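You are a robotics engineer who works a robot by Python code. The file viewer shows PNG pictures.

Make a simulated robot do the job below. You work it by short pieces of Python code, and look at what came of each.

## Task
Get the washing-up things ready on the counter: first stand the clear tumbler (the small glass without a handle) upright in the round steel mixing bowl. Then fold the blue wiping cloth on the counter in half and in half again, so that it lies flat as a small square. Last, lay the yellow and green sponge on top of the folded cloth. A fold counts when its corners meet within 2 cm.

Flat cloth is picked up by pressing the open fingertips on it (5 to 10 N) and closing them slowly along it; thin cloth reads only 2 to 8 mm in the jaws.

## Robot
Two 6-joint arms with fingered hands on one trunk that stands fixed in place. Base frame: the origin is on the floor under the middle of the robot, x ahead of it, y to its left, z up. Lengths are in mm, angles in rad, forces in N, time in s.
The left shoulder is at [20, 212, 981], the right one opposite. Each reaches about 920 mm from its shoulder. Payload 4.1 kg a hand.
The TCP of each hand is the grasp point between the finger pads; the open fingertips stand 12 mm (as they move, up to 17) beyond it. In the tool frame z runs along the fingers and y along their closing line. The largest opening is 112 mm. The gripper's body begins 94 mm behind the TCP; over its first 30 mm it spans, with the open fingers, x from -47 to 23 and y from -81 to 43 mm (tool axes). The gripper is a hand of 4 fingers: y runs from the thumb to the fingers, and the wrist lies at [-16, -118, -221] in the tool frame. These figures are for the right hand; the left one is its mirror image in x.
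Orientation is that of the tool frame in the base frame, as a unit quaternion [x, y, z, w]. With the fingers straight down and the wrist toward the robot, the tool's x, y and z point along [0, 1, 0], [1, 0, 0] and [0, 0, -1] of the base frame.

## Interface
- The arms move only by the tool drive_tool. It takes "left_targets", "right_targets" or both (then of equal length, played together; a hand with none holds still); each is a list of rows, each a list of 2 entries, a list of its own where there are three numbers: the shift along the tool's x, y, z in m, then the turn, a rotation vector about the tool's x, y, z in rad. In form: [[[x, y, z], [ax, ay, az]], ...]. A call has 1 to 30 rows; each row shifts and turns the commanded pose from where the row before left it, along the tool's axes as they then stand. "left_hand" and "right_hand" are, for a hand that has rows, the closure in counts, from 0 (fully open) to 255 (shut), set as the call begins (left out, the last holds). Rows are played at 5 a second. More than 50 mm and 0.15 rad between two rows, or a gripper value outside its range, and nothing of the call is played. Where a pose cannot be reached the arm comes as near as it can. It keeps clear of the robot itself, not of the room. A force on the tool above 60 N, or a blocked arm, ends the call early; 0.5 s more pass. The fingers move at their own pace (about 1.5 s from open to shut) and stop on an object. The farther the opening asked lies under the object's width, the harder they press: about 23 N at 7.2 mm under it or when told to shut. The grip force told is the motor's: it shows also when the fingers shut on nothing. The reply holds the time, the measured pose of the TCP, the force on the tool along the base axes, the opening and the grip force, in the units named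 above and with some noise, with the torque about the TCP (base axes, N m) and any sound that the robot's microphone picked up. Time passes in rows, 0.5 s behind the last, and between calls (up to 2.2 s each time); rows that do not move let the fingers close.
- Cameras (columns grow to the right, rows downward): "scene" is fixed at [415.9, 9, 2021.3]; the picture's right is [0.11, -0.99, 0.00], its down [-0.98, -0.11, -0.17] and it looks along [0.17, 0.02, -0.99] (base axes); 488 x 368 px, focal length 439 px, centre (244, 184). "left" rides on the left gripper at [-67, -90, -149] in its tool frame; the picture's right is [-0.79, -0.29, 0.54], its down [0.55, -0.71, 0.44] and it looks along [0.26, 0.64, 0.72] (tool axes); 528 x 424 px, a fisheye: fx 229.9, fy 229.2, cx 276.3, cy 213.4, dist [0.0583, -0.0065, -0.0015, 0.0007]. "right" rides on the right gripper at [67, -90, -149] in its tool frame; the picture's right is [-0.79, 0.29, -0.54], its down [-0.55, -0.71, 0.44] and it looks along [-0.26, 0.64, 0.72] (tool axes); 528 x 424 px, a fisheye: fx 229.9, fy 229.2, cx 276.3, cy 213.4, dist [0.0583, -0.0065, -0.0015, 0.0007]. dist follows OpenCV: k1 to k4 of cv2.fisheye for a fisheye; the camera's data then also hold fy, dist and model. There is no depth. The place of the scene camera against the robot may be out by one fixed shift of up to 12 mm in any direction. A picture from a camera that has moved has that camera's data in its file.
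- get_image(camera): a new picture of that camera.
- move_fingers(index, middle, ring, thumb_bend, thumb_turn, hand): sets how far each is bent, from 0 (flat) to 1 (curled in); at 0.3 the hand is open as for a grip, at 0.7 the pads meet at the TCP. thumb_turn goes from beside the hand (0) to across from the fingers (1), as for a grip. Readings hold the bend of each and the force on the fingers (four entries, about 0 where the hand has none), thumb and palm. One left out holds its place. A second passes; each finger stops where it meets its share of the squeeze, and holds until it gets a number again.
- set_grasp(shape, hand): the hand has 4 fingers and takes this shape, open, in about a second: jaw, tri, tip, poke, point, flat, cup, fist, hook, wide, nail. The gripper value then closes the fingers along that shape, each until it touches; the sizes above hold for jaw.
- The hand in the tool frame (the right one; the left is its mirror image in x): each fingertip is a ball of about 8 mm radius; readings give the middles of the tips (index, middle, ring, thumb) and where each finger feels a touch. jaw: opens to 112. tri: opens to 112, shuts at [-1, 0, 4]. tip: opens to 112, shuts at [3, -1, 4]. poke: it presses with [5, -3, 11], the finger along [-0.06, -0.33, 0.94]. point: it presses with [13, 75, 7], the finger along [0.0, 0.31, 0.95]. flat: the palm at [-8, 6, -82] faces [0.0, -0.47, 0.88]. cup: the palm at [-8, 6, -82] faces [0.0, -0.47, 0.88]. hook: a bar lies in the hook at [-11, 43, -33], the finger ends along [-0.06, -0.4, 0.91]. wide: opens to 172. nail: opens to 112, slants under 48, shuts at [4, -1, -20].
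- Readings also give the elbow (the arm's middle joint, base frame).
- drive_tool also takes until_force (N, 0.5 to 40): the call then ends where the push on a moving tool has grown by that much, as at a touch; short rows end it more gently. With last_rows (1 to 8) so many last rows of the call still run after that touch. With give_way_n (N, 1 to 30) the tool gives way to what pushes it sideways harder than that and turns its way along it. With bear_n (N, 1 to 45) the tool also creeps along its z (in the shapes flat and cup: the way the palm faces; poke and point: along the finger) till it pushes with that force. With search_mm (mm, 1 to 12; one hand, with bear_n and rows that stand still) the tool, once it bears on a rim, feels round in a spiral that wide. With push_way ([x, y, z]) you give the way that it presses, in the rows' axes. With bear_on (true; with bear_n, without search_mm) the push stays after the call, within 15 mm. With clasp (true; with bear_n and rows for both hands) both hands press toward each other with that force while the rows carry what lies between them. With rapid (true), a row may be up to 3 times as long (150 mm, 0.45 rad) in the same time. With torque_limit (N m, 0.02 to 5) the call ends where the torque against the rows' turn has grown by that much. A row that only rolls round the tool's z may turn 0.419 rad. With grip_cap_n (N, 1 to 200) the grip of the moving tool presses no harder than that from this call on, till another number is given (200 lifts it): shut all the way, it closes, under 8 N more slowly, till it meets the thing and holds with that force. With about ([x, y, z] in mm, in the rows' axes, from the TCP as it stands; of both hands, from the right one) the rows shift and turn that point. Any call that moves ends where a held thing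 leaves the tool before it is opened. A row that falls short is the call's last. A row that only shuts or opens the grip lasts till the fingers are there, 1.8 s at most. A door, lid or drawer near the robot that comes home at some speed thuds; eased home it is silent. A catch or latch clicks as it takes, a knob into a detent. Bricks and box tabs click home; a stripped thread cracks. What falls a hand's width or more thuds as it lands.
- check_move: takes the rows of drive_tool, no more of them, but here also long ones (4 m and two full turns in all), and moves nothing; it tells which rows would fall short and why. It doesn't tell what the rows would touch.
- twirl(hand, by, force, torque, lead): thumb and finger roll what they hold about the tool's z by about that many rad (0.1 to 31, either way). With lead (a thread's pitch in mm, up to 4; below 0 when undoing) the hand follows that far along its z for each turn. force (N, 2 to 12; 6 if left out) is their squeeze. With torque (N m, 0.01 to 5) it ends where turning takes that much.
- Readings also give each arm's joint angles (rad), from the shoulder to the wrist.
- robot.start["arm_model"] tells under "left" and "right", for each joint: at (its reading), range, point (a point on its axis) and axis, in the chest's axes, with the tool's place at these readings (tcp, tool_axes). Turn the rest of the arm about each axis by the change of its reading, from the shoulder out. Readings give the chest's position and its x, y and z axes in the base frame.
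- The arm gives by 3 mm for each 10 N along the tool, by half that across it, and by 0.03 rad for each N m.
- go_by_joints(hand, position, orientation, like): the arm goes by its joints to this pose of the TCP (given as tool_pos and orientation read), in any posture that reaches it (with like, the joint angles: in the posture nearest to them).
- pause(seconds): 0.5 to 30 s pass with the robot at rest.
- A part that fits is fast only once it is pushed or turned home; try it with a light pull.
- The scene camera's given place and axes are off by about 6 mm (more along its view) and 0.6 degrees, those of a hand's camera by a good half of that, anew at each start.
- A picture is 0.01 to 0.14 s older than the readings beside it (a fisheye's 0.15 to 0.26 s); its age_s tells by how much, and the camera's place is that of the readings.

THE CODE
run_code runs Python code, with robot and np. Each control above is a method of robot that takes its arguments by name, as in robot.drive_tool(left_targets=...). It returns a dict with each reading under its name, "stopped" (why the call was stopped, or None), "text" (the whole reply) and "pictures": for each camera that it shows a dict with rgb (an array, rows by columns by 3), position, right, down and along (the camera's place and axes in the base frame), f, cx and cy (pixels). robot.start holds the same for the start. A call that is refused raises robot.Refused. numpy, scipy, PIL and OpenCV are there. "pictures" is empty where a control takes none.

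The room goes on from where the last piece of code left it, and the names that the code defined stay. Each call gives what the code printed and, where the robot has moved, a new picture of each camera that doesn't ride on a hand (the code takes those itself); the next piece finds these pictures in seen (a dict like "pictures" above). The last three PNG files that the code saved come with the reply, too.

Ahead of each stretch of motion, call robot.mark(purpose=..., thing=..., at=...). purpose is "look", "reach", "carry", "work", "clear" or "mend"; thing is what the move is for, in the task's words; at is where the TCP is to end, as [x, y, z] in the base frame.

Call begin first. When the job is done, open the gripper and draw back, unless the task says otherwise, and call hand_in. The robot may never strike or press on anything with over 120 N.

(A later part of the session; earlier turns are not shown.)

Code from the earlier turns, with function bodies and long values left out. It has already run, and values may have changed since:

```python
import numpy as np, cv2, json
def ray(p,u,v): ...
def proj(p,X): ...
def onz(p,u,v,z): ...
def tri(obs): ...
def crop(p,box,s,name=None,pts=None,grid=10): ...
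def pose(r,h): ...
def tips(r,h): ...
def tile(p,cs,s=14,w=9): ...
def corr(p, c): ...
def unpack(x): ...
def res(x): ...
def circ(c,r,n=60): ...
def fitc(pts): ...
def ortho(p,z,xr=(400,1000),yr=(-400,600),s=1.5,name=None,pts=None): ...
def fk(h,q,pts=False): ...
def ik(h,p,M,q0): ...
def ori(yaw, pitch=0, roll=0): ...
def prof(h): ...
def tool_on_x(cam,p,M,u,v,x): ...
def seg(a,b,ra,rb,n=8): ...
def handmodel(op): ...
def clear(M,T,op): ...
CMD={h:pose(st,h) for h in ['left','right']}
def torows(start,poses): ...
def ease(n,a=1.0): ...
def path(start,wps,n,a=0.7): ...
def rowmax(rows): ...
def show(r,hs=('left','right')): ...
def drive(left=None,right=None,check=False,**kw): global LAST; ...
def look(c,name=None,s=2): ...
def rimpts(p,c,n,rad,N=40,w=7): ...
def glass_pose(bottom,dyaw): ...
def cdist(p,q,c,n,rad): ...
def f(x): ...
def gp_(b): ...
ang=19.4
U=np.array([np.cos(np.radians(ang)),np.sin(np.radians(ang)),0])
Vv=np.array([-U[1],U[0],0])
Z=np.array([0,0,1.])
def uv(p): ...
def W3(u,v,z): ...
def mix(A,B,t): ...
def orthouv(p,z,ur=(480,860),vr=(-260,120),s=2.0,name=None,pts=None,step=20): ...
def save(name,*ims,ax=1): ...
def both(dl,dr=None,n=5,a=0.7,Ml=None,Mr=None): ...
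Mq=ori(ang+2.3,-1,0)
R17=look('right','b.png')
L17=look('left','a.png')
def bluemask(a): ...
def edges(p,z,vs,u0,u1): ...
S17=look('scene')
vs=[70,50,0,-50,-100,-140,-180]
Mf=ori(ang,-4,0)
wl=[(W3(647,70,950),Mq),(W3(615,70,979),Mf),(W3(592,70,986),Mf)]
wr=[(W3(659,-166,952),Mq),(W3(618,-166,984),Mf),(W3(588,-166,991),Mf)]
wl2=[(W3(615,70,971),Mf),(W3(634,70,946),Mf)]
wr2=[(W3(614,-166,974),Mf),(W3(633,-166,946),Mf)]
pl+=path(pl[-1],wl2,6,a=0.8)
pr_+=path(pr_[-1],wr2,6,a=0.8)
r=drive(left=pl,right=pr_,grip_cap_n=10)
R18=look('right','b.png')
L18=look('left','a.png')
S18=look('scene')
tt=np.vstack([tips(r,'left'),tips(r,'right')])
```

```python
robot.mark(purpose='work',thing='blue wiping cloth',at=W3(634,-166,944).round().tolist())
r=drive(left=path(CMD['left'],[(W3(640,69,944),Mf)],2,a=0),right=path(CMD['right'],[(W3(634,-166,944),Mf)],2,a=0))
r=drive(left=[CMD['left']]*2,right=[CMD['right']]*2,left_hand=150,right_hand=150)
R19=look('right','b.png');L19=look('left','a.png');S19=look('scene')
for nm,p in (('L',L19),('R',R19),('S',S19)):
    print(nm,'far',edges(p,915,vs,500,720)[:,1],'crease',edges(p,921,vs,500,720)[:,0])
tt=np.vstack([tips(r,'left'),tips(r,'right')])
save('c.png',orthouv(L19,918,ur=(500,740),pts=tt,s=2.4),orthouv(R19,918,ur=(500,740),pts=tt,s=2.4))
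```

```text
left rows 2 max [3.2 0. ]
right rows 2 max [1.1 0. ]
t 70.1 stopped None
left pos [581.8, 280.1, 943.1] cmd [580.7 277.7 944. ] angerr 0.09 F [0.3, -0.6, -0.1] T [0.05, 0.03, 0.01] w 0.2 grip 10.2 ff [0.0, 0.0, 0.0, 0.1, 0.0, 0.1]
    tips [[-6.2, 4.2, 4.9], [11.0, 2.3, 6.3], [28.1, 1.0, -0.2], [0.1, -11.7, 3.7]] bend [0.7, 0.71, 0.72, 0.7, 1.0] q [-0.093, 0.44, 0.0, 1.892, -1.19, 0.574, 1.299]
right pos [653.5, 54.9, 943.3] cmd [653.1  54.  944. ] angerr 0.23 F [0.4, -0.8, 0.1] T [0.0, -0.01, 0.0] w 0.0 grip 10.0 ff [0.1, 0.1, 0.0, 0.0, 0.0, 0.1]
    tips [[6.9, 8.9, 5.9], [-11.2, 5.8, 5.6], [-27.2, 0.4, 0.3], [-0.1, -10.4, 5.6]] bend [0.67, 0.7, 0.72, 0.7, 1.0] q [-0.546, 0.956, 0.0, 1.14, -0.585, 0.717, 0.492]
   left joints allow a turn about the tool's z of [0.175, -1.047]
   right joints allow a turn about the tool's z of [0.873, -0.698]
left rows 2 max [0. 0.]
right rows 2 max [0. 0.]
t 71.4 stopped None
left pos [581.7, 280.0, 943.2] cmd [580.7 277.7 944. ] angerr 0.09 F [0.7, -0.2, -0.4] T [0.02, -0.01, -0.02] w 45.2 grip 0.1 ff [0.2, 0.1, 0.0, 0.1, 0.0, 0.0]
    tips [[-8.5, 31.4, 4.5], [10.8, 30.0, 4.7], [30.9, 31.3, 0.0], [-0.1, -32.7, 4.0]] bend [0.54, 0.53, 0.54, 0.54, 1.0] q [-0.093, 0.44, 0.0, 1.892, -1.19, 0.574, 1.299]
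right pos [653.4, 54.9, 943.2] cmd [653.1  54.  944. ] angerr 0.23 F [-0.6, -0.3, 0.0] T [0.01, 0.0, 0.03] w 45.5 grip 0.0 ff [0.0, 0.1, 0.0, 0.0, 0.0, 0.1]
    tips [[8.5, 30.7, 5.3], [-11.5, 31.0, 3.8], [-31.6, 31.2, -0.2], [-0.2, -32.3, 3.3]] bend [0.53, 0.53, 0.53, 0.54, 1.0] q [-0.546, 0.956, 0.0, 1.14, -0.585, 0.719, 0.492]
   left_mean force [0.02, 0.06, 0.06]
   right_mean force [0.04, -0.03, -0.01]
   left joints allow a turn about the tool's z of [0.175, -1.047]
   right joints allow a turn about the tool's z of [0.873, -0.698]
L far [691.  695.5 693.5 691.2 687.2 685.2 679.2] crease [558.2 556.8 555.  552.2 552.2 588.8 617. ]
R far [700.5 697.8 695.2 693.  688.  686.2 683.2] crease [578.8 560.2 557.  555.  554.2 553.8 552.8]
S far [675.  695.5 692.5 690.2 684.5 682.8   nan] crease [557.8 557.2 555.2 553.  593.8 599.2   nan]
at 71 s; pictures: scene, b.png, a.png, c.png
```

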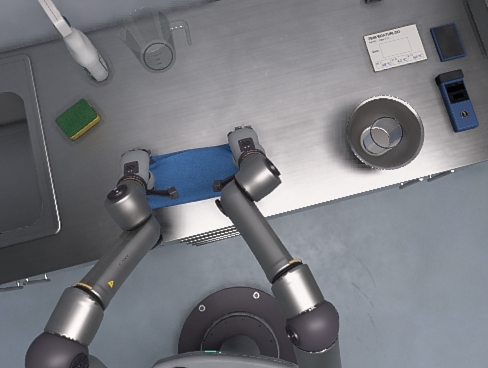

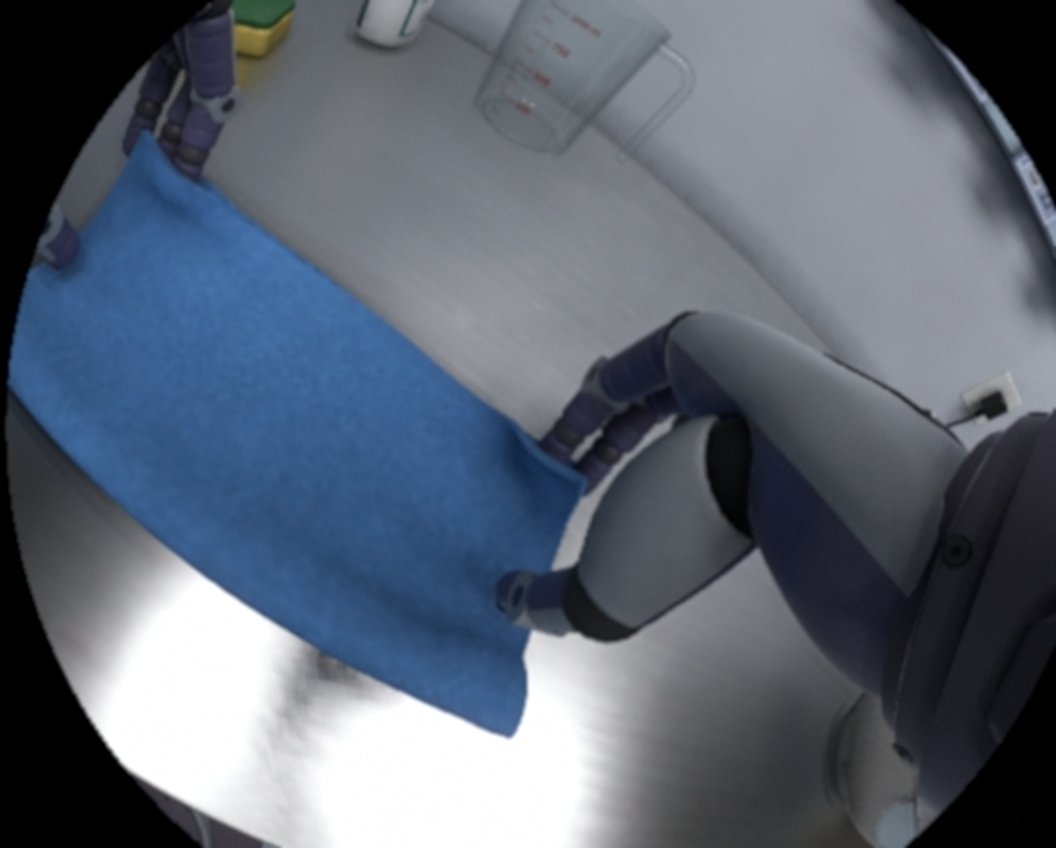

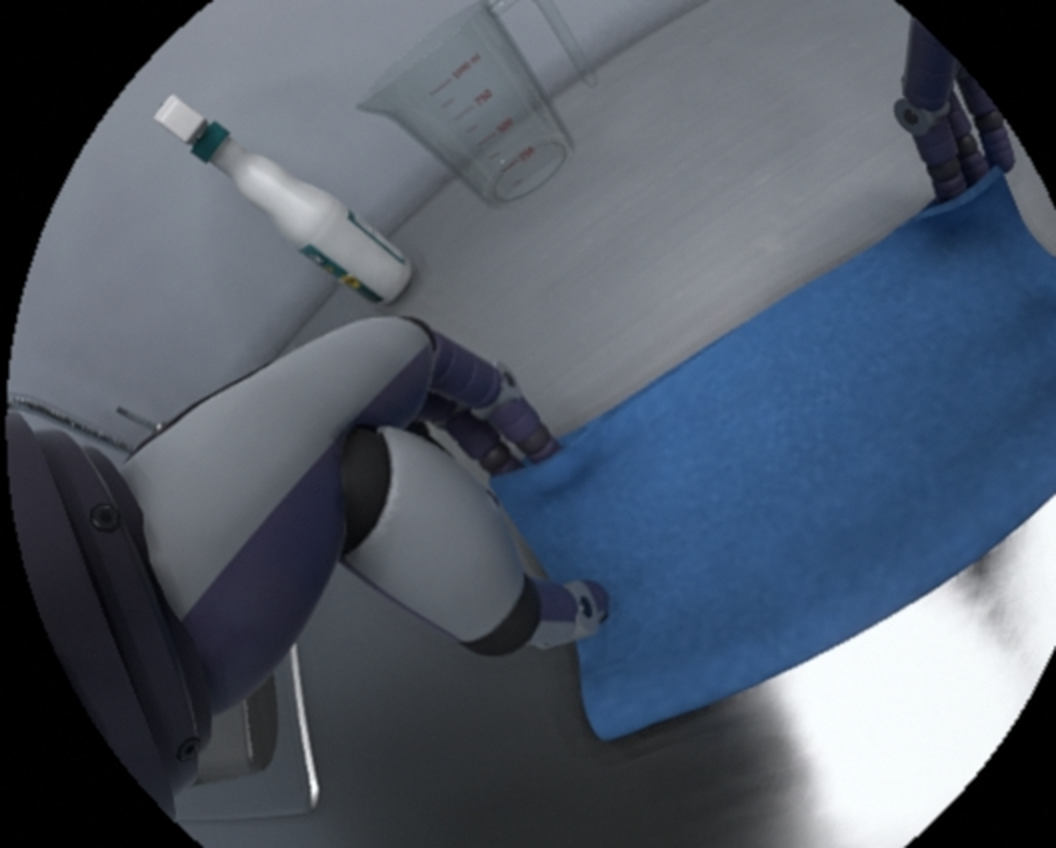

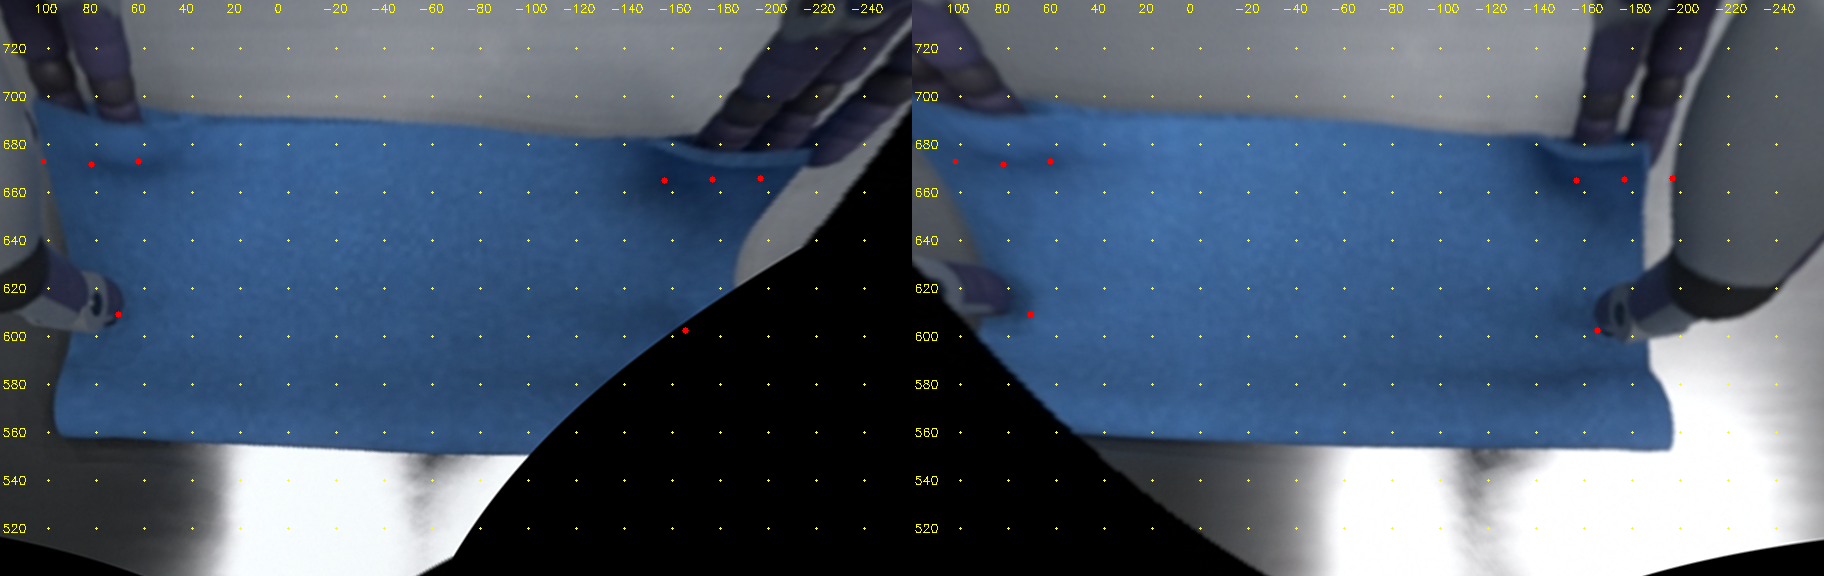

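```python
Mc=ori(ang,6,0)
robot.mark(purpose='clear',thing='blue wiping cloth',at=(CMD['right'][0]+W3(24,0,50)).round().tolist())
r=drive(**both([W3(18,0,10),W3(24,0,50)],n=6,a=0.7,Ml=Mc,Mr=Mc))
R20=look('right','b.png');L20=look('left','a.png');S20=look('scene')
tt=np.vstack([tips(r,'left'),tips(r,'right')])
save('c.png',orthouv(L20,918,ur=(500,740),pts=tt,s=2.4),orthouv(R20,918,ur=(500,740),pts=tt,s=2.4))
```

```text
left rows 6 max [16.7  0.1]
right rows 6 max [16.7  0.1]
t 73.1 stopped None
left pos [604.8, 286.7, 991.0] cmd [603.4 285.6 994. ] angerr 0.17 F [-0.9, 0.2, -0.1] T [0.04, 0.01, -0.01] w 44.4 grip 0.1 ff [0.1, 0.1, 0.0, 0.1, 0.1, 0.0]
    tips [[-8.5, 31.4, 4.5], [10.8, 30.0, 4.7], [30.9, 31.3, 0.0], [-0.1, -32.7, 4.0]] bend [0.54, 0.53, 0.54, 0.54, 1.0] q [-0.093, 0.38, 0.0, 1.913, -1.452, 0.553, 1.503]
right pos [675.2, 63.2, 992.1] cmd [675.8  62.  994. ] angerr 0.33 F [0.0, 0.4, -0.3] T [0.05, -0.02, 0.0] w 45.5 grip 0.1 ff [0.0, 0.0, 0.0, 0.1, 0.1, 0.0]
    tips [[9.3, 32.2, 3.8], [-11.1, 30.8, 4.4], [-31.3, 32.0, -0.2], [-0.2, -32.3, 3.3]] bend [0.53, 0.53, 0.53, 0.54, 1.0] q [-0.557, 0.888, 0.0, 1.213, -0.757, 0.574, 0.639]
   left joints allow a turn about the tool's z of [0.349, -1.047]
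   right joints allow a turn about the tool's z of [0.873, -0.698]
at 73 s; pictures: scene, b.png, a.png, c.png
```

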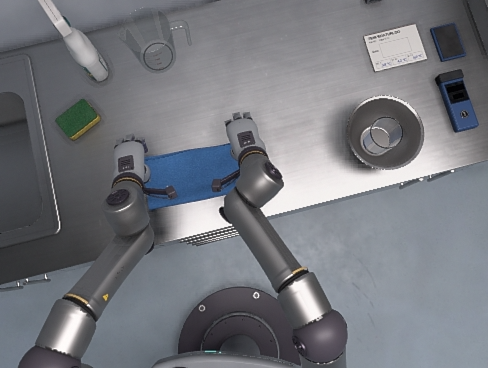

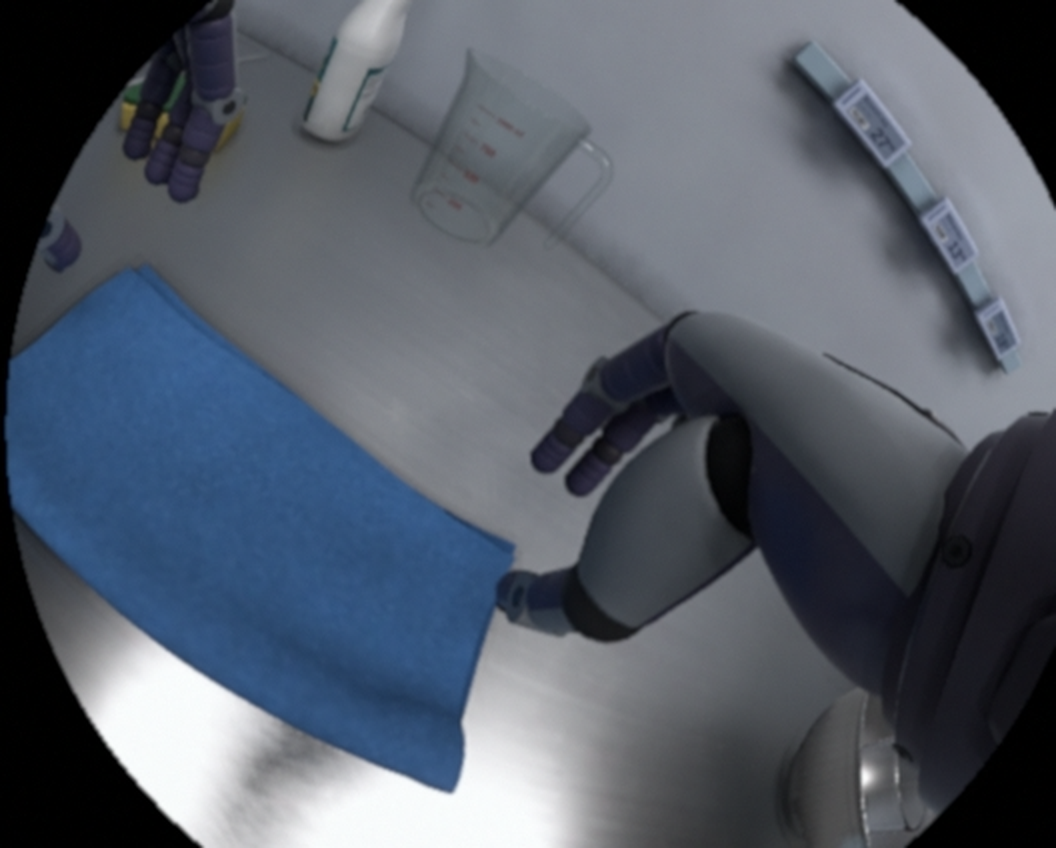

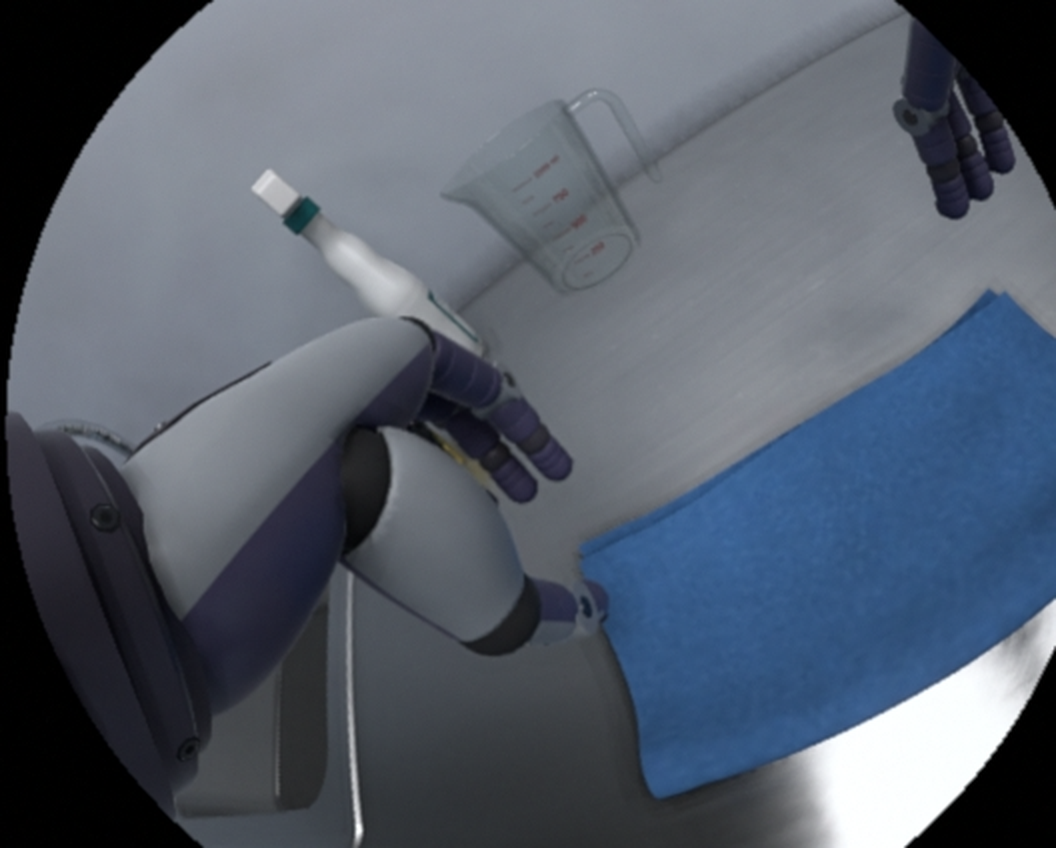

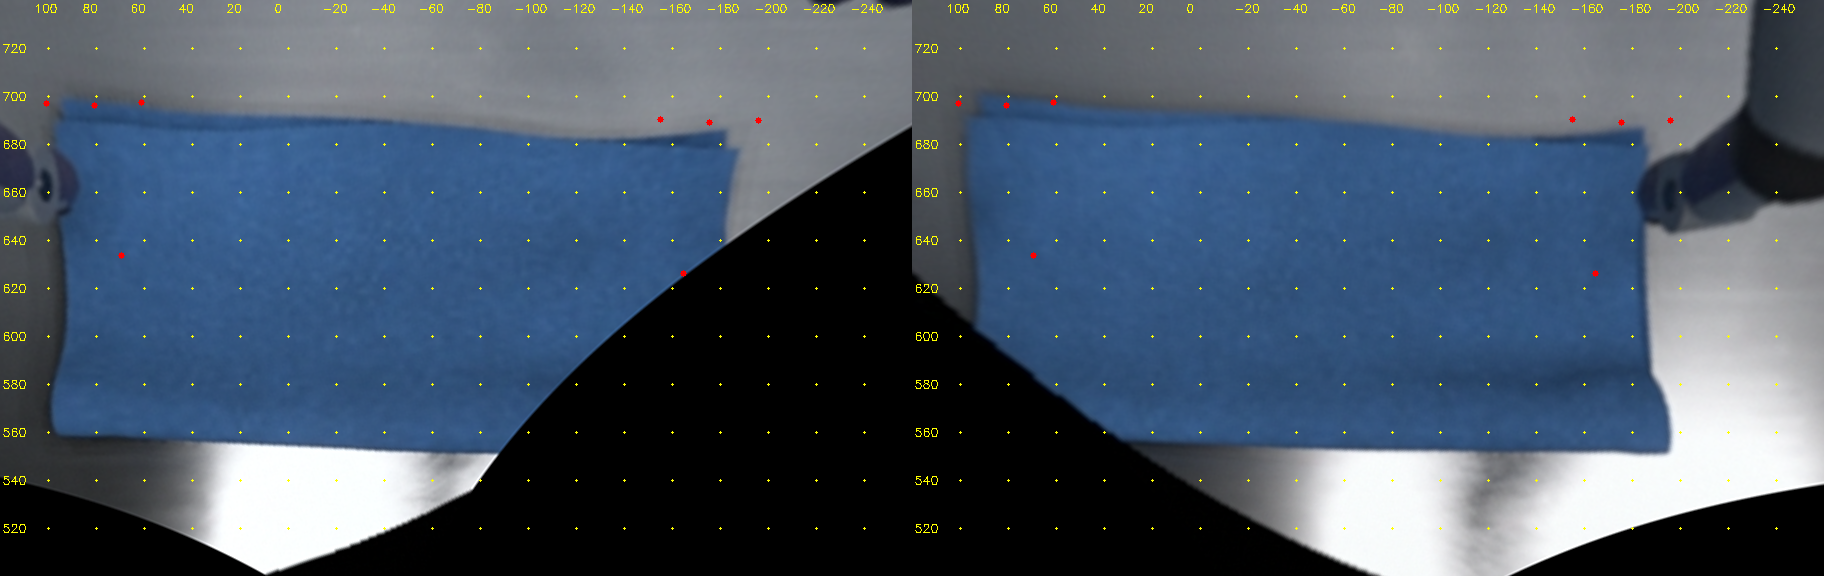

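```python
def chk(left=None,right=None):
    args={}
    for h,ps in (('left',left),('right',right)):
        if ps is not None: args[h+'_targets']=torows(CMD[h],ps)
    return robot.check_move(**args)['text']
qL=np.array(r['left_joint angles']);qR=np.array(r['right_joint angles'])
np.set_printoptions(precision=2)
away=(W3(600,-330,1080),Mc)
for hd in [-72.6,-60,-45,-30,107.4]:
    M_=ori(hd,1,0)
    pl=path(CMD['left'],[(W3(627,63,960),M_)],8,a=0)+[(W3(627,63,928),M_),(W3(623,-40,1010),M_),(W3(618,-136,945),M_)]
    pr_=path(CMD['right'],[away],8,a=0)+[away]*3
    q=qL.copy(); qs=[]
    for p_,M2 in pl: q,e=ik('left',p_,M2,q); qs.append((q.round(2),round(e,1)))
    print(hd,qs[8],qs[-1]); print(chk(pl,pr_)[:900]); print()
```

```text
-72.6 (array([ 0.09,  0.67,  0.  ,  1.14,  0.33,  1.19, -1.5 ]), np.float64(0.0)) (array([-0.23,  0.88,  0.  ,  0.91,  0.26,  1.11, -1.16]), np.float64(0.0))
every row is in reach
left fingertips at the last pose, as now bent (base frame): [[631.0, 47.0, 940.0], [650.0, 53.0, 939.0], [669.0, 59.0, 944.0], [620.0, 109.0, 939.0]]
right fingertips at the last pose, as now bent (base frame): [[702.0, -92.0, 1078.0], [709.0, -111.0, 1078.0], [716.0, -130.0, 1082.0], [646.0, -122.0, 1072.0]]

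-60 (array([ 0.08,  0.6 ,  0.  ,  1.3 ,  0.32,  0.97, -1.33]), np.float64(0.0)) (array([-0.26,  0.79,  0.  ,  1.11,  0.19,  0.87, -0.95]), np.float64(0.0))
every row is in reach
left fingertips at the last pose, as now bent (base frame): [[638.0, 48.0, 940.0], [655.0, 58.0, 940.0], [672.0, 68.0, 945.0], [614.0, 107.0, 939.0]]
right fingertips at the last pose, as now bent (base frame): [[702.0, -92.0, 1078.0], [709.0, -111.0, 1078.0], [716.0, -130.0, 1082.0], [646.0, -122.0, 1072.0]]

-45 (array([ 0.06,  0.52,  0.  ,  1.48,  0.25,  0.71, -1.08]), np.float64(0.0)) (array([-0.3 ,  0.72,  0.  ,  1.33,  0.01,  0.62, -0.58]), np.float64(0.0))
every row is in reach
left fingertips at the last pose, as now bent (base frame): [[645.0, 51.0, 940.0], [659.0, 65.0, 939.0], [673.0, 79.0, 944.0], [607.0, 102.0, 939.0]]
right fingertips at the last pose, as now bent (base frame): [[702.0, -92.0, 1078.0], [709.0, -111.0, 1078.0], [716.0, -130.0, 1082.0], [646.0, -122.0, 1072.0]]

-30 (array([ 0.01,  0.45,  0.  ,  1.66,  0.05,  0.46, -0.67]), np.float64(0.0)) (array([-0.34,  0.67,  0.  ,  1.54, -0.4 ,  0.42,  0.04]), np.float64(0.0))
every row is in reach
left fingertips at the last pose, as now bent (base frame): [[652.0, 56.0, 940.0], [662.0, 73.0, 939.0], [672.0, 90.0, 944.0], [602.0, 95.0, 939.0]]
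right fingertips at the last pose, as now bent (base frame): [[702.0, -92.0, 1078.0], [709.0, -111.0, 1078.0], [716.0, -130.0, 1082.0], [646.0, -122.0, 1072.0]]

107.4 (array([-0.28,  0.84,  0.  ,  1.31, -0.83,  1.61,  2.44]), np.float64(0.0)) (array([-0.52,  1.34,  0.  ,  0.4 , -0.8 ,  2.01,  2.29]), np.float64(28.8))
left hand would fall short: row 10, 11 (row 10: joint 5 at its end (1 is at the shoulder); short by 10.0 mm and 0.0 rad; no clear posture reaches the last pose from here)
left fingertips at the last pose, as now bent (base frame): [[629.0, 111.0, 940.0], [610.0, 105.0, 939.0], [591.0, 99.0, 944.0], [639.0, 49.0, 939.0]]
right fingertips at the last pose, as now bent (base frame): [[702.0, -92.0, 1078.0], [709.0, -111.0, 1078.0], [716.0, -130.0, 1082.0], [646.0, -122.0, 1072.0]]
at 73 s; pictures: scene
```

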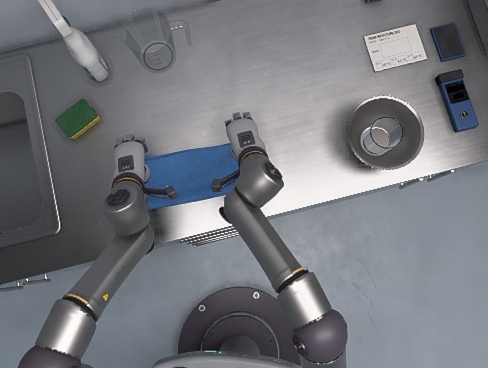

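```python
hd2=ang-2-90; M2h=ori(hd2,1,0); Mrw=ori(50,0,0)
pl=path(CMD['left'],[(W3(632,63,985),mix(CMD['left'][1],M2h,0.8)),(W3(625,61,955),M2h)],16,a=0.6)
pr_=path(CMD['right'],[(W3(610,-280,1012),mix(CMD['right'][1],Mrw,0.6)),(W3(570,-335,1010),Mrw)],11,a=0.8); pr_+=pr_[-1:]*5
t=chk(pl,pr_);print(t, rowmax(torows(CMD['left'],pl)))
if 'every row is in reach' in t:
    robot.mark(purpose='reach',thing='blue wiping cloth',at=W3(625,61,929).round().tolist())
    r=drive(left=pl,right=pr_,left_hand=168)
    R21=look('right','b.png');L21=look('left','a.png');S21=look('scene')
    tt=np.vstack([tips(r,'left')])
    save('c.png',orthouv(L21,918,ur=(500,740),vr=(-240,140),pts=tt,s=2.4),orthouv(R21,918,ur=(500,740),vr=(-240,140),pts=tt,s=2.4))
    print(uv(tt))
```

```text
every row is in reach
left fingertips at the last pose, as now bent (base frame): [[571.0, 235.0, 950.0], [590.0, 241.0, 949.0], [609.0, 247.0, 954.0], [561.0, 297.0, 949.0]]
right fingertips at the last pose, as now bent (base frame): [[662.0, -97.0, 1005.0], [678.0, -110.0, 1005.0], [694.0, -122.0, 1009.0], [629.0, -151.0, 1006.0]] (np.float64(8.856829635704907), np.float64(0.1369540707072185))
left rows 16 max [8.86 0.14]
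right rows 16 max [25.12  0.07]
t 76.7 stopped None
left pos [570.9, 267.8, 953.5] cmd [569.3 265.1 955. ] angerr 0.29 F [-0.2, 0.2, 0.1] T [0.0, 0.0, 0.0] w 39.1 grip 0.0 ff [0.0, 0.0, 0.1, 0.1, 0.0, 0.0]
    tips [[-7.9, 26.3, 4.1], [10.1, 26.9, 4.9], [30.6, 27.0, -0.2], [-0.5, -28.0, 3.5]] bend [0.56, 0.56, 0.57, 0.56, 1.0] q [0.075, 0.66, 0.0, 1.079, 0.312, 1.25, -1.452]
right pos [649.9, -125.3, 1009.2] cmd [ 648.9 -126.6 1010. ] angerr 0.32 F [0.9, 1.0, 0.7] T [0.03, -0.01, 0.0] w 45.5 grip 0.1 ff [0.0, 0.1, 0.1, 0.0, 0.0, 0.0]
    tips [[9.3, 32.2, 3.8], [-11.1, 30.6, 3.7], [-31.3, 32.0, -0.2], [-0.2, -32.3, 3.3]] bend [0.53, 0.53, 0.53, 0.54, 1.0] q [-0.236, 0.766, 0.0, 0.927, 0.079, 1.019, -0.74]
   left joints allow a turn about the tool's z of [0.524, -0.873]
   right joints allow a turn about the tool's z of [2.094, -0.349]
[[618.65  36.88 949.84]
 [636.61  35.67 948.97]
 [657.12  34.97 953.98]
 [627.85  90.91 949.57]]
at 77 s; pictures: scene, b.png, a.png, c.png
```

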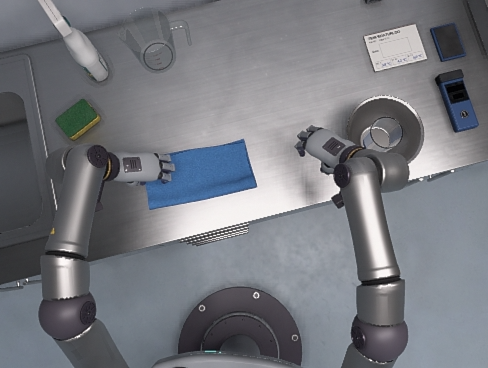

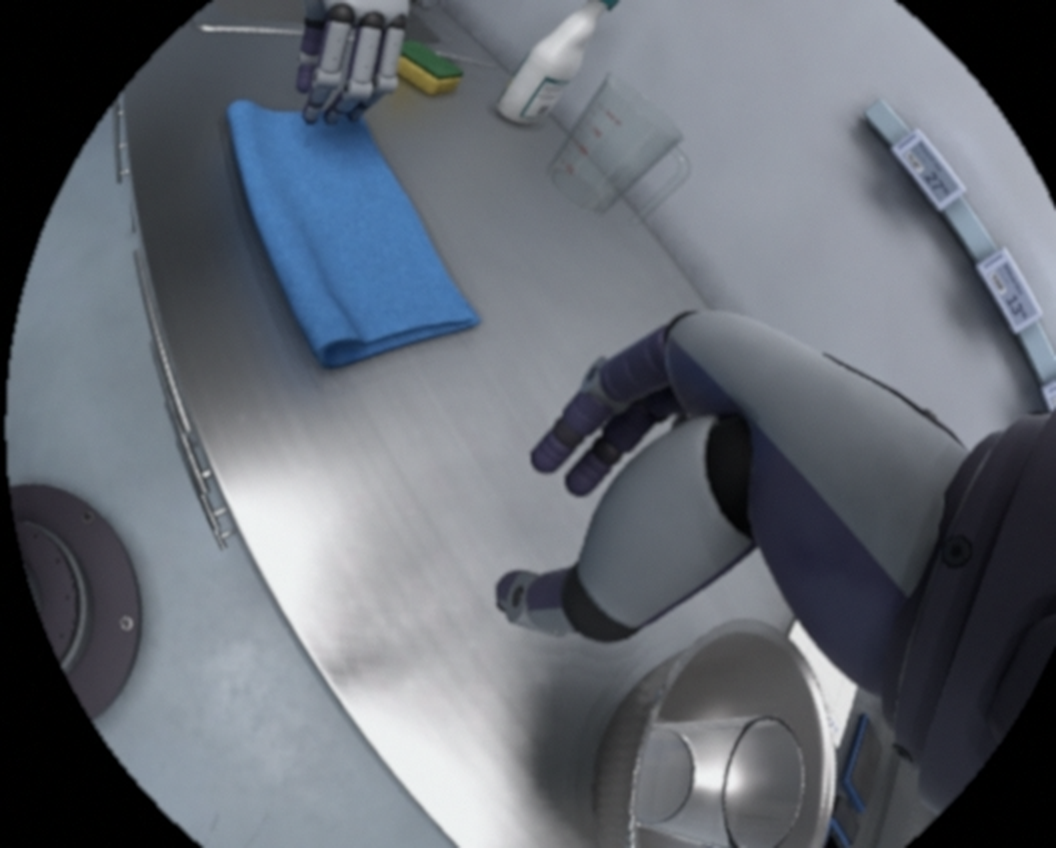

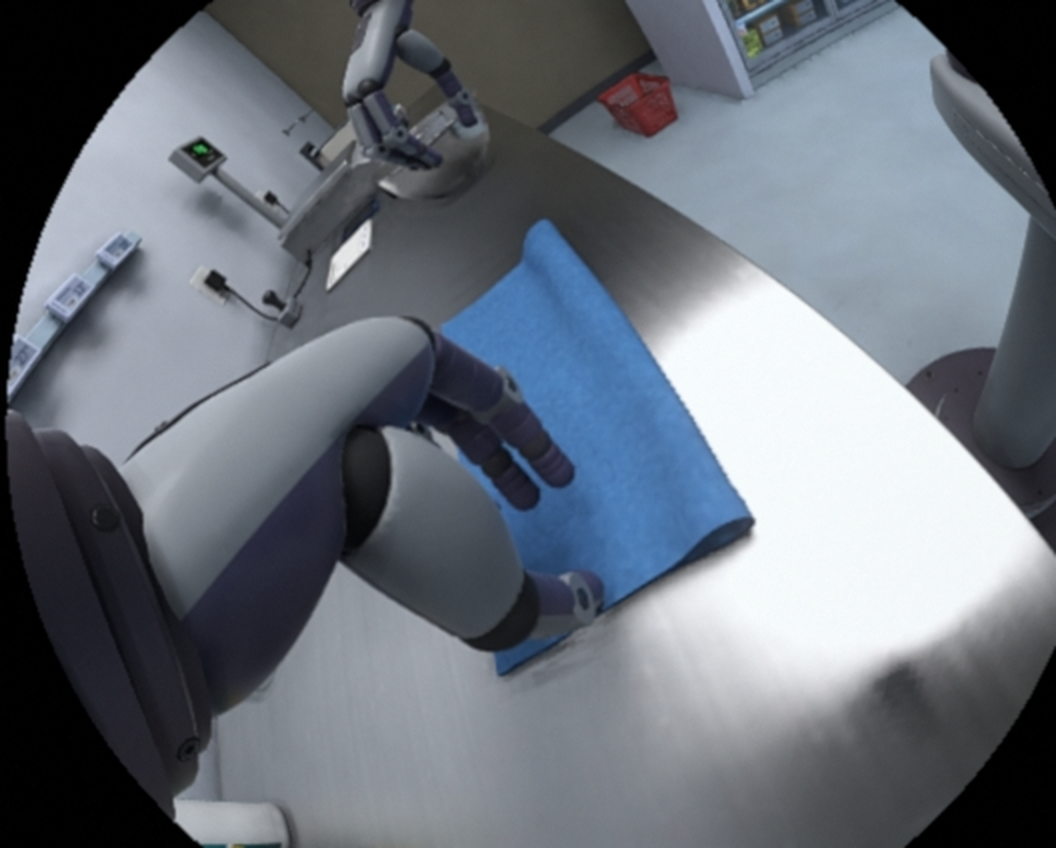

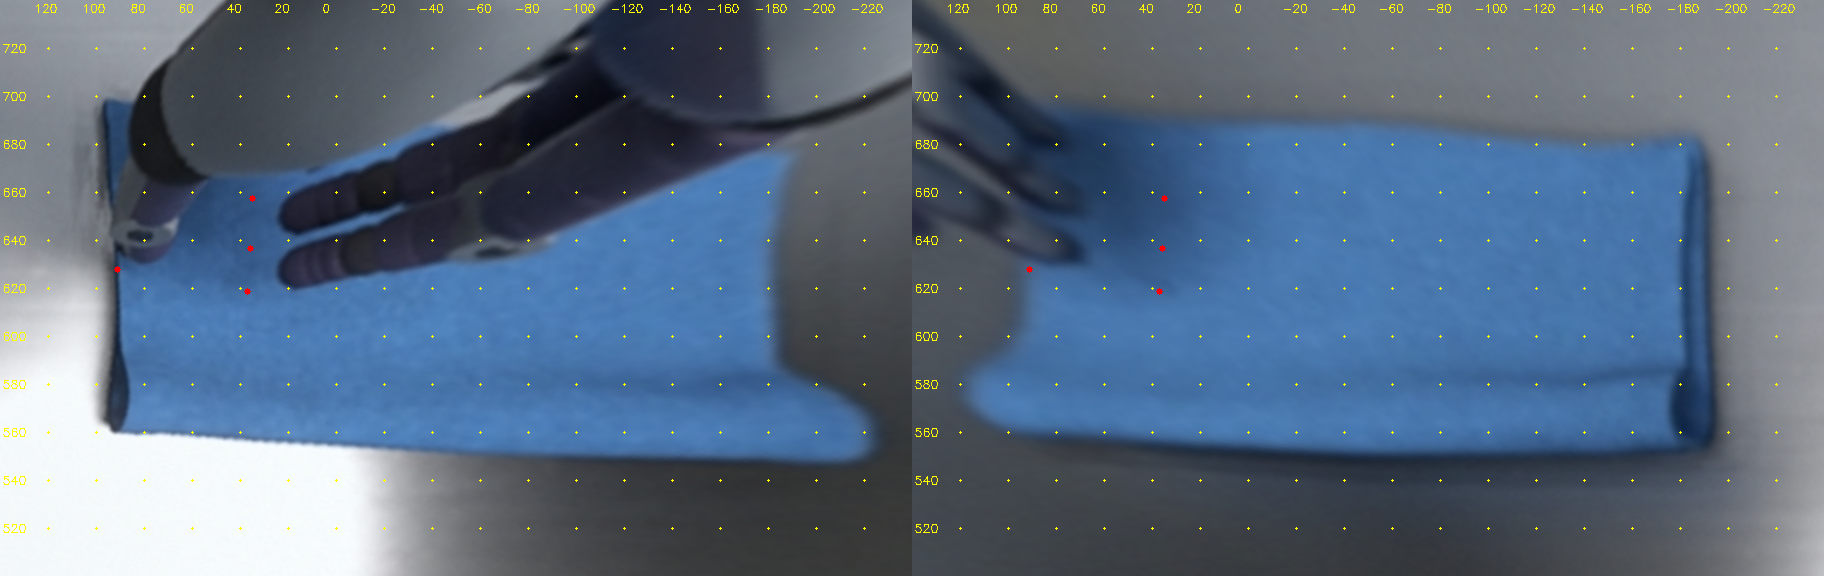

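```python
r=drive(left=path(CMD['left'],[(W3(624,56.5,932.5),M2h)],4,a=0.8))
r=drive(left=[CMD['left']]*6,bear_n=7)
L22=look('left','a.png');R22=look('right')
print(uv(tips(r,'left')))
T=[];F=[]
for i in range(6):
    g=robot.get_image(camera='scene')
    if 'left_ft_torque' in g: T.append(g['left_ft_torque']);F.append(g['left_wrist_force'])
print(T,F)
save('c.png',crop(L22,(230,200,390,350),6),crop(R22,(100,20,220,120),9))
```

```text
left rows 4 max [7.64 0.  ]
t 77.8 stopped None
left pos [570.6, 263.1, 931.7] cmd [569.8 260.6 932.5] angerr 0.29 F [0.6, 0.9, 0.4] T [0.02, 0.0, 0.02] w 38.8 grip 0.0 ff [0.1, 0.0, 0.0, 0.1, 0.1, 0.0]
    tips [[-7.9, 26.3, 4.1], [10.1, 26.9, 4.9], [30.6, 27.0, -0.2], [-0.5, -28.0, 3.5]] bend [0.56, 0.57, 0.57, 0.56, 1.0] q [0.082, 0.674, 0.0, 1.134, 0.323, 1.185, -1.48]
   left joints allow a turn about the tool's z of [0.698, -0.698]
left rows 6 max [0. 0.]
t 79.5 stopped None
left pos [571.6, 262.9, 927.3] cmd [569.8 260.6 932.5] angerr 0.23 F [-0.3, 0.6, 9.2] T [0.01, 0.01, 0.03] w 36.9 grip 0.1 ff [0.1, 0.0, 0.0, 0.0, 0.0, 0.1]
    tips [[-8.4, 25.3, 4.6], [10.1, 26.9, 4.9], [30.6, 27.0, -0.2], [0.5, -27.9, 3.5]] bend [0.57, 0.57, 0.57, 0.58, 1.0] q [0.086, 0.674, 0.0, 1.147, 0.328, 1.171, -1.491]
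   left_mean force [-0.35, 0.33, 5.23]
   right_mean force [-0.05, 0.1, 0.11]
   left joints allow a turn about the tool's z of [0.698, -0.698]
[[617.29  33.01 923.1 ]
 [635.73  30.83 922.86]
 [656.21  30.17 927.99]
 [627.85  85.92 923.34]]
[] []
at 80 s; pictures: scene, a.png
```

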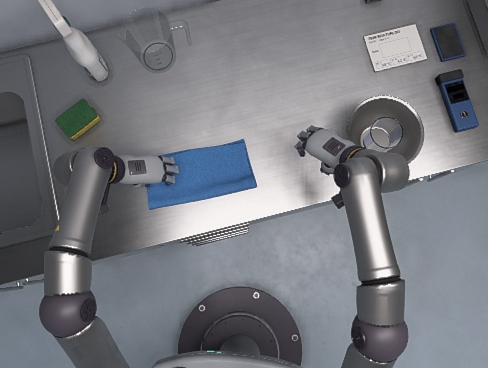

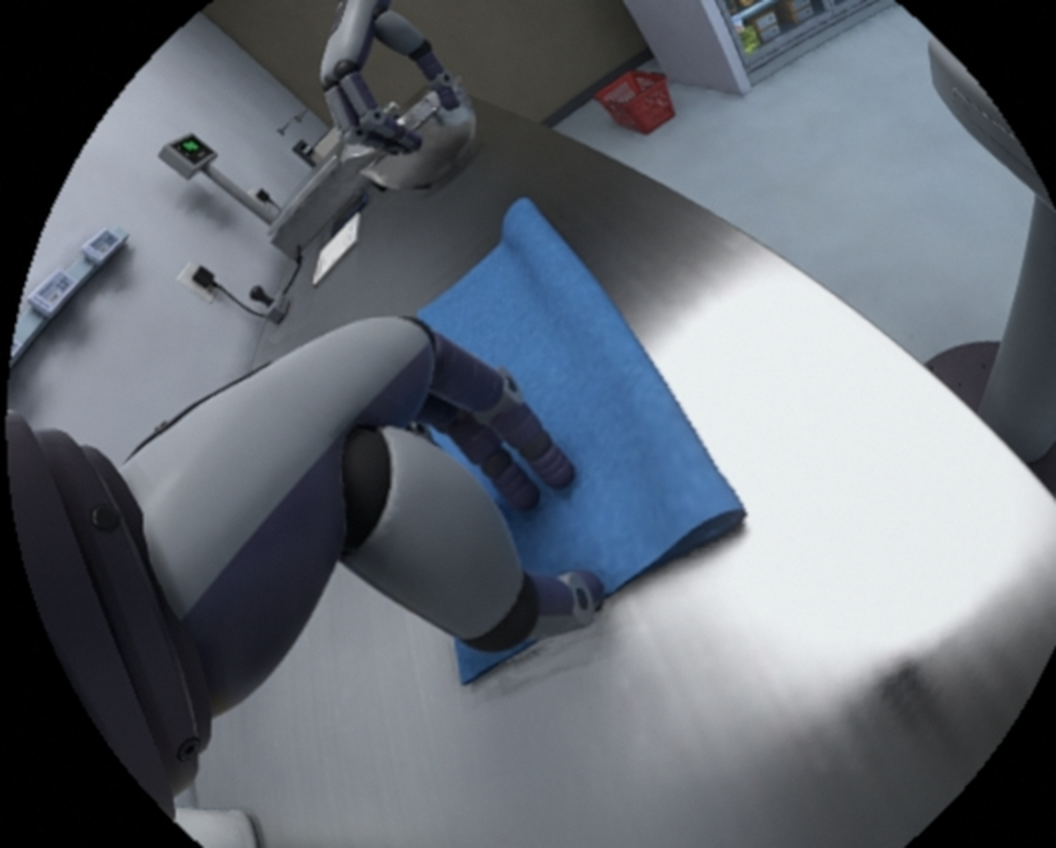

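```python
robot.mark(purpose='work',thing='blue wiping cloth',at=[571,263,928])
r=drive(left=[CMD['left']]*10,bear_n=7,left_hand=255,grip_cap_n=7)
L23=look('left','a.png');R23=look('right')
crop(L23,(200,200,390,370),6,'b.png');crop(R23,(100,20,260,190),6,'c.png');
```

```text
left rows 10 max [0. 0.]
t 81.8 stopped None
left pos [571.6, 263.0, 927.7] cmd [569.8 260.6 932.5] angerr 0.33 F [-0.2, -0.1, 6.3] T [0.01, 0.01, 0.02] w 0.2 grip 7.0 ff [0.0, 0.1, 0.0, 0.1, 0.0, 0.1]
    tips [[-5.5, 6.0, 5.0], [10.8, 7.0, 5.5], [28.5, 0.8, 0.1], [0.3, -15.4, 3.8]] bend [0.68, 0.7, 0.72, 0.67, 1.0] q [0.086, 0.674, 0.0, 1.141, 0.328, 1.176, -1.489]
   left_mean force [-0.09, -0.95, 7.22]
   right_mean force [-0.17, -0.02, -0.07]
   left joints allow a turn about the tool's z of [0.698, -0.698]
at 82 s; pictures: scene, a.png, b.png, c.png
```

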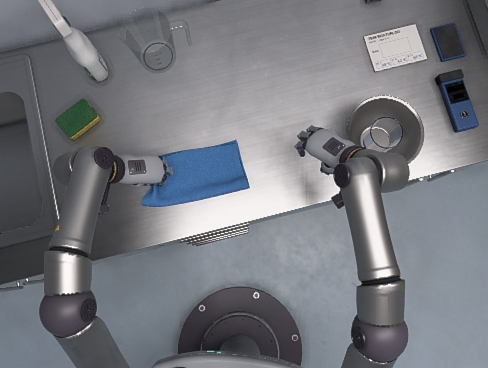

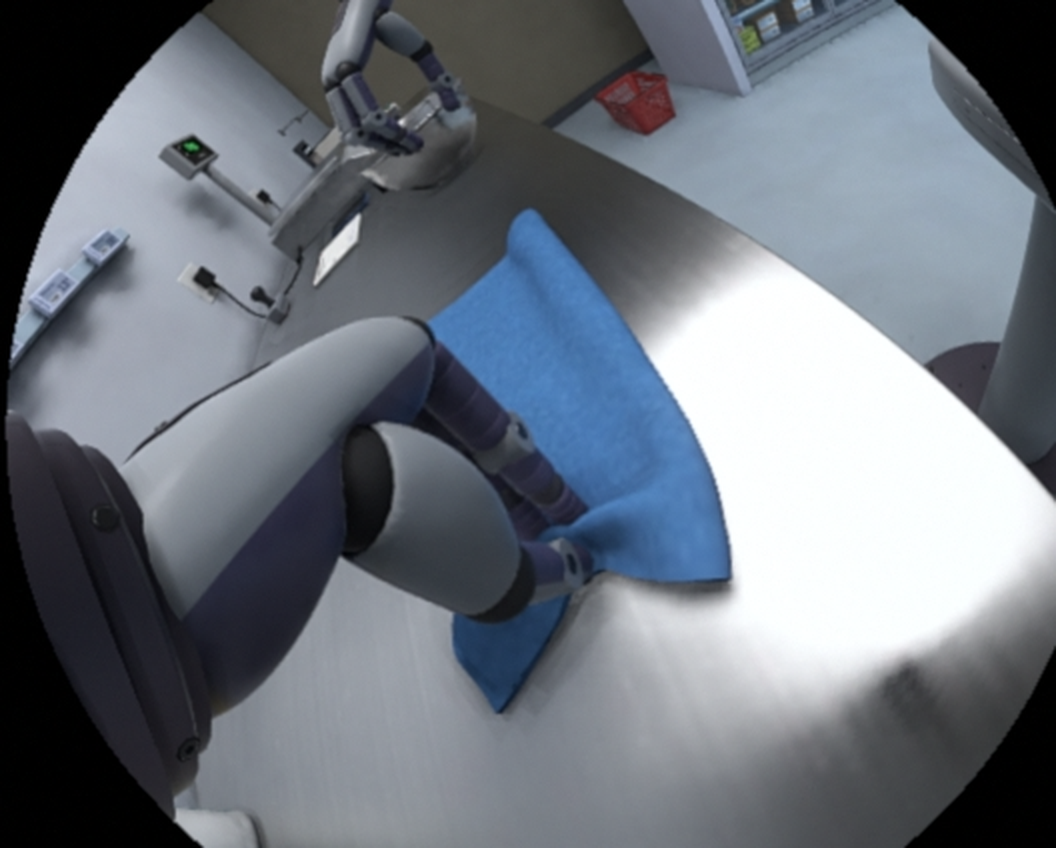

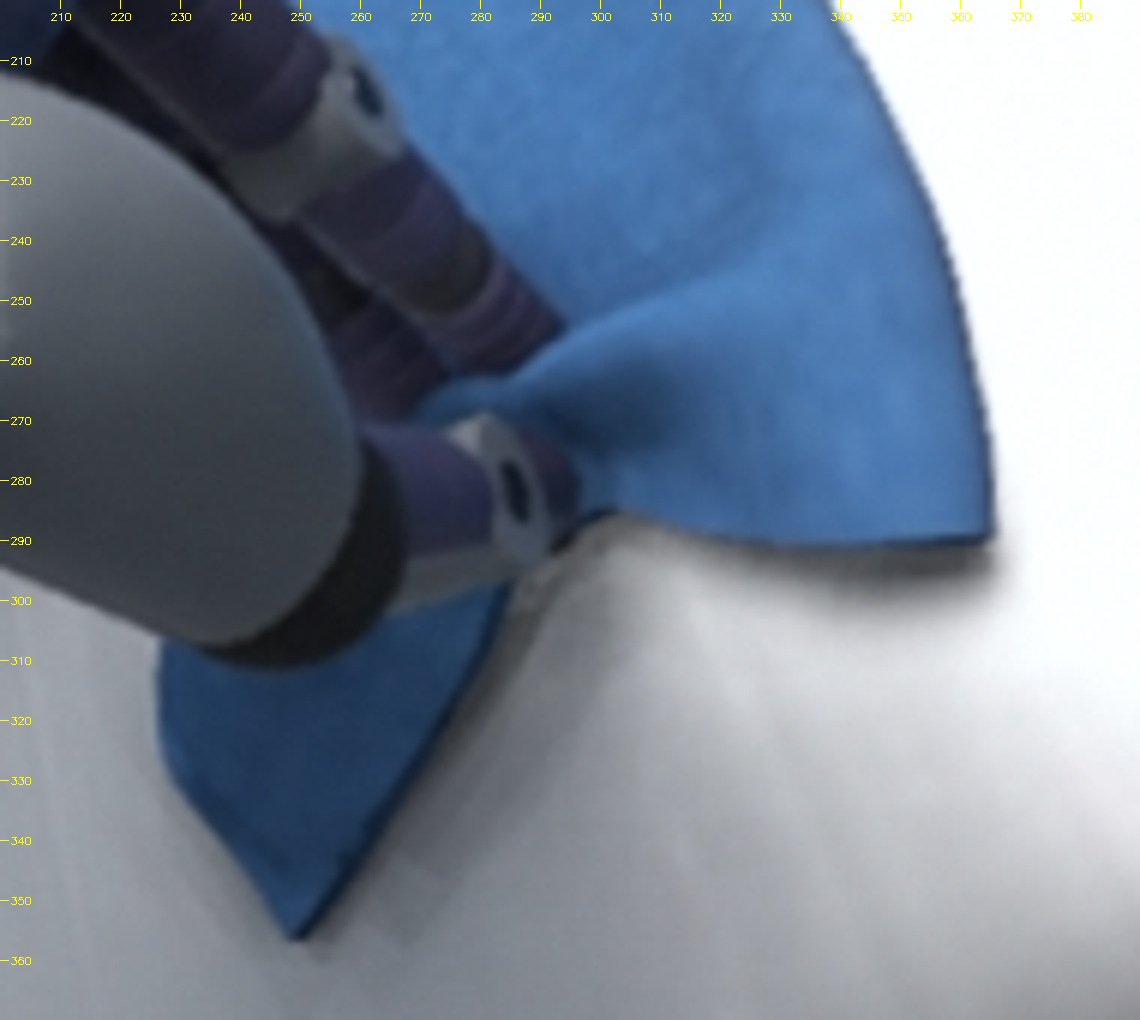

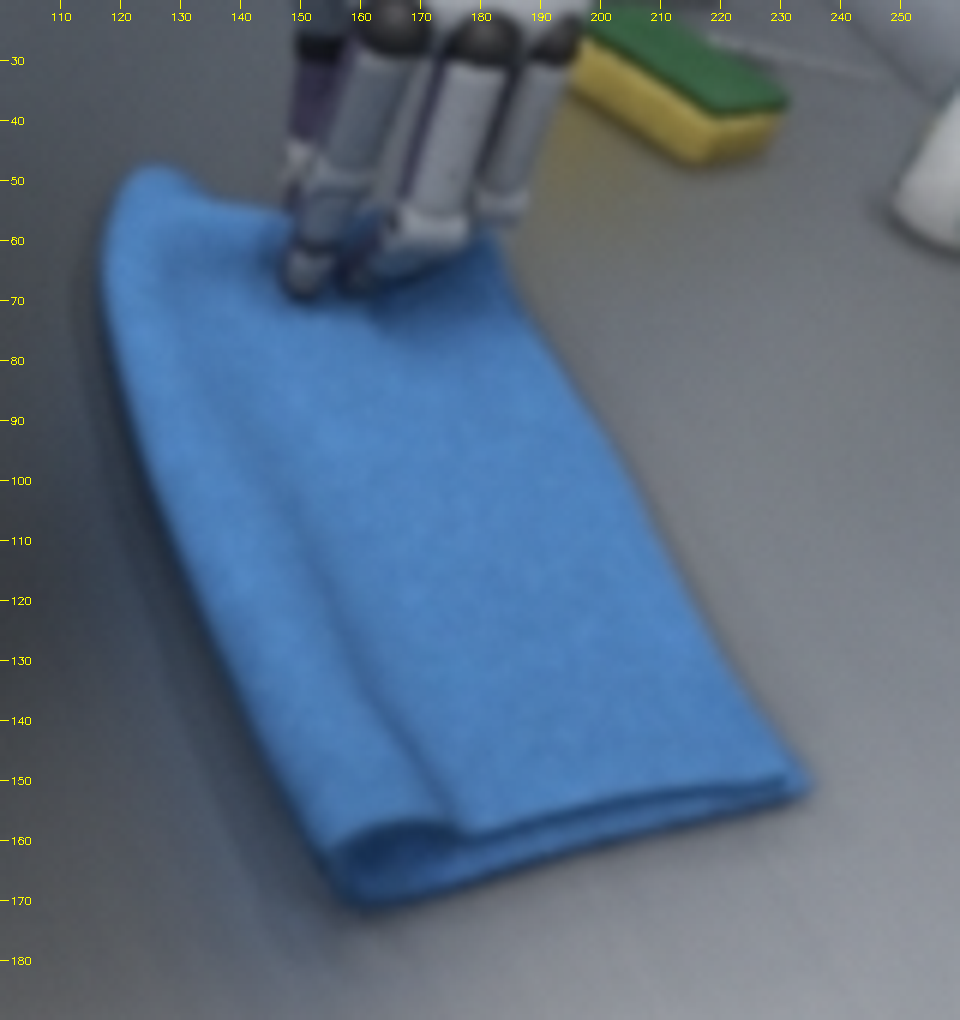

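```python
CMD['left']=(np.array([*CMD['left'][0][:2],r['left_tool_pos'][2]-1.5]),CMD['left'][1])
M2m=ori(hd2,-5,0)
pl=path(CMD['left'],[(W3(624,55,942),M2h),(W3(623,32,982),M2h),(W3(621.5,-15,1008),M2m)],11,a=0.7)
robot.mark(purpose='work',thing='blue wiping cloth',at=W3(618,-120,950).round().tolist())
r=drive(left=pl,grip_cap_n=10)
L24=look('left','a.png');R24=look('right');S24=look('scene')
crop(R24,(80,0,260,190),5,'b.png');save('c.png',orthouv(S24,918,ur=(500,740),vr=(-240,140),s=2.4),orthouv(R24,918,ur=(500,740),vr=(-240,140),s=2.4))
```

```text
left rows 11 max [15.4   0.03]
t 84.5 stopped None
left pos [592.2, 194.2, 1007.4] cmd [ 591.2  192.3 1008. ] angerr 0.21 F [-0.8, 0.3, 0.5] T [-0.01, -0.01, 0.01] w 0.0 grip 10.5 ff [0.0, 0.1, 0.0, 0.0, 0.0, 0.0]
    tips [[-5.5, 6.0, 5.0], [10.7, 5.8, 4.3], [28.5, 0.8, 0.1], [0.3, -15.4, 3.8]] bend [0.69, 0.7, 0.72, 0.67, 1.0] q [-0.133, 0.721, 0.0, 0.892, 0.166, 1.344, -1.185]
   left joints allow a turn about the tool's z of [0.349, -3.142]
at 85 s; pictures: scene, a.png, b.png, c.png
```

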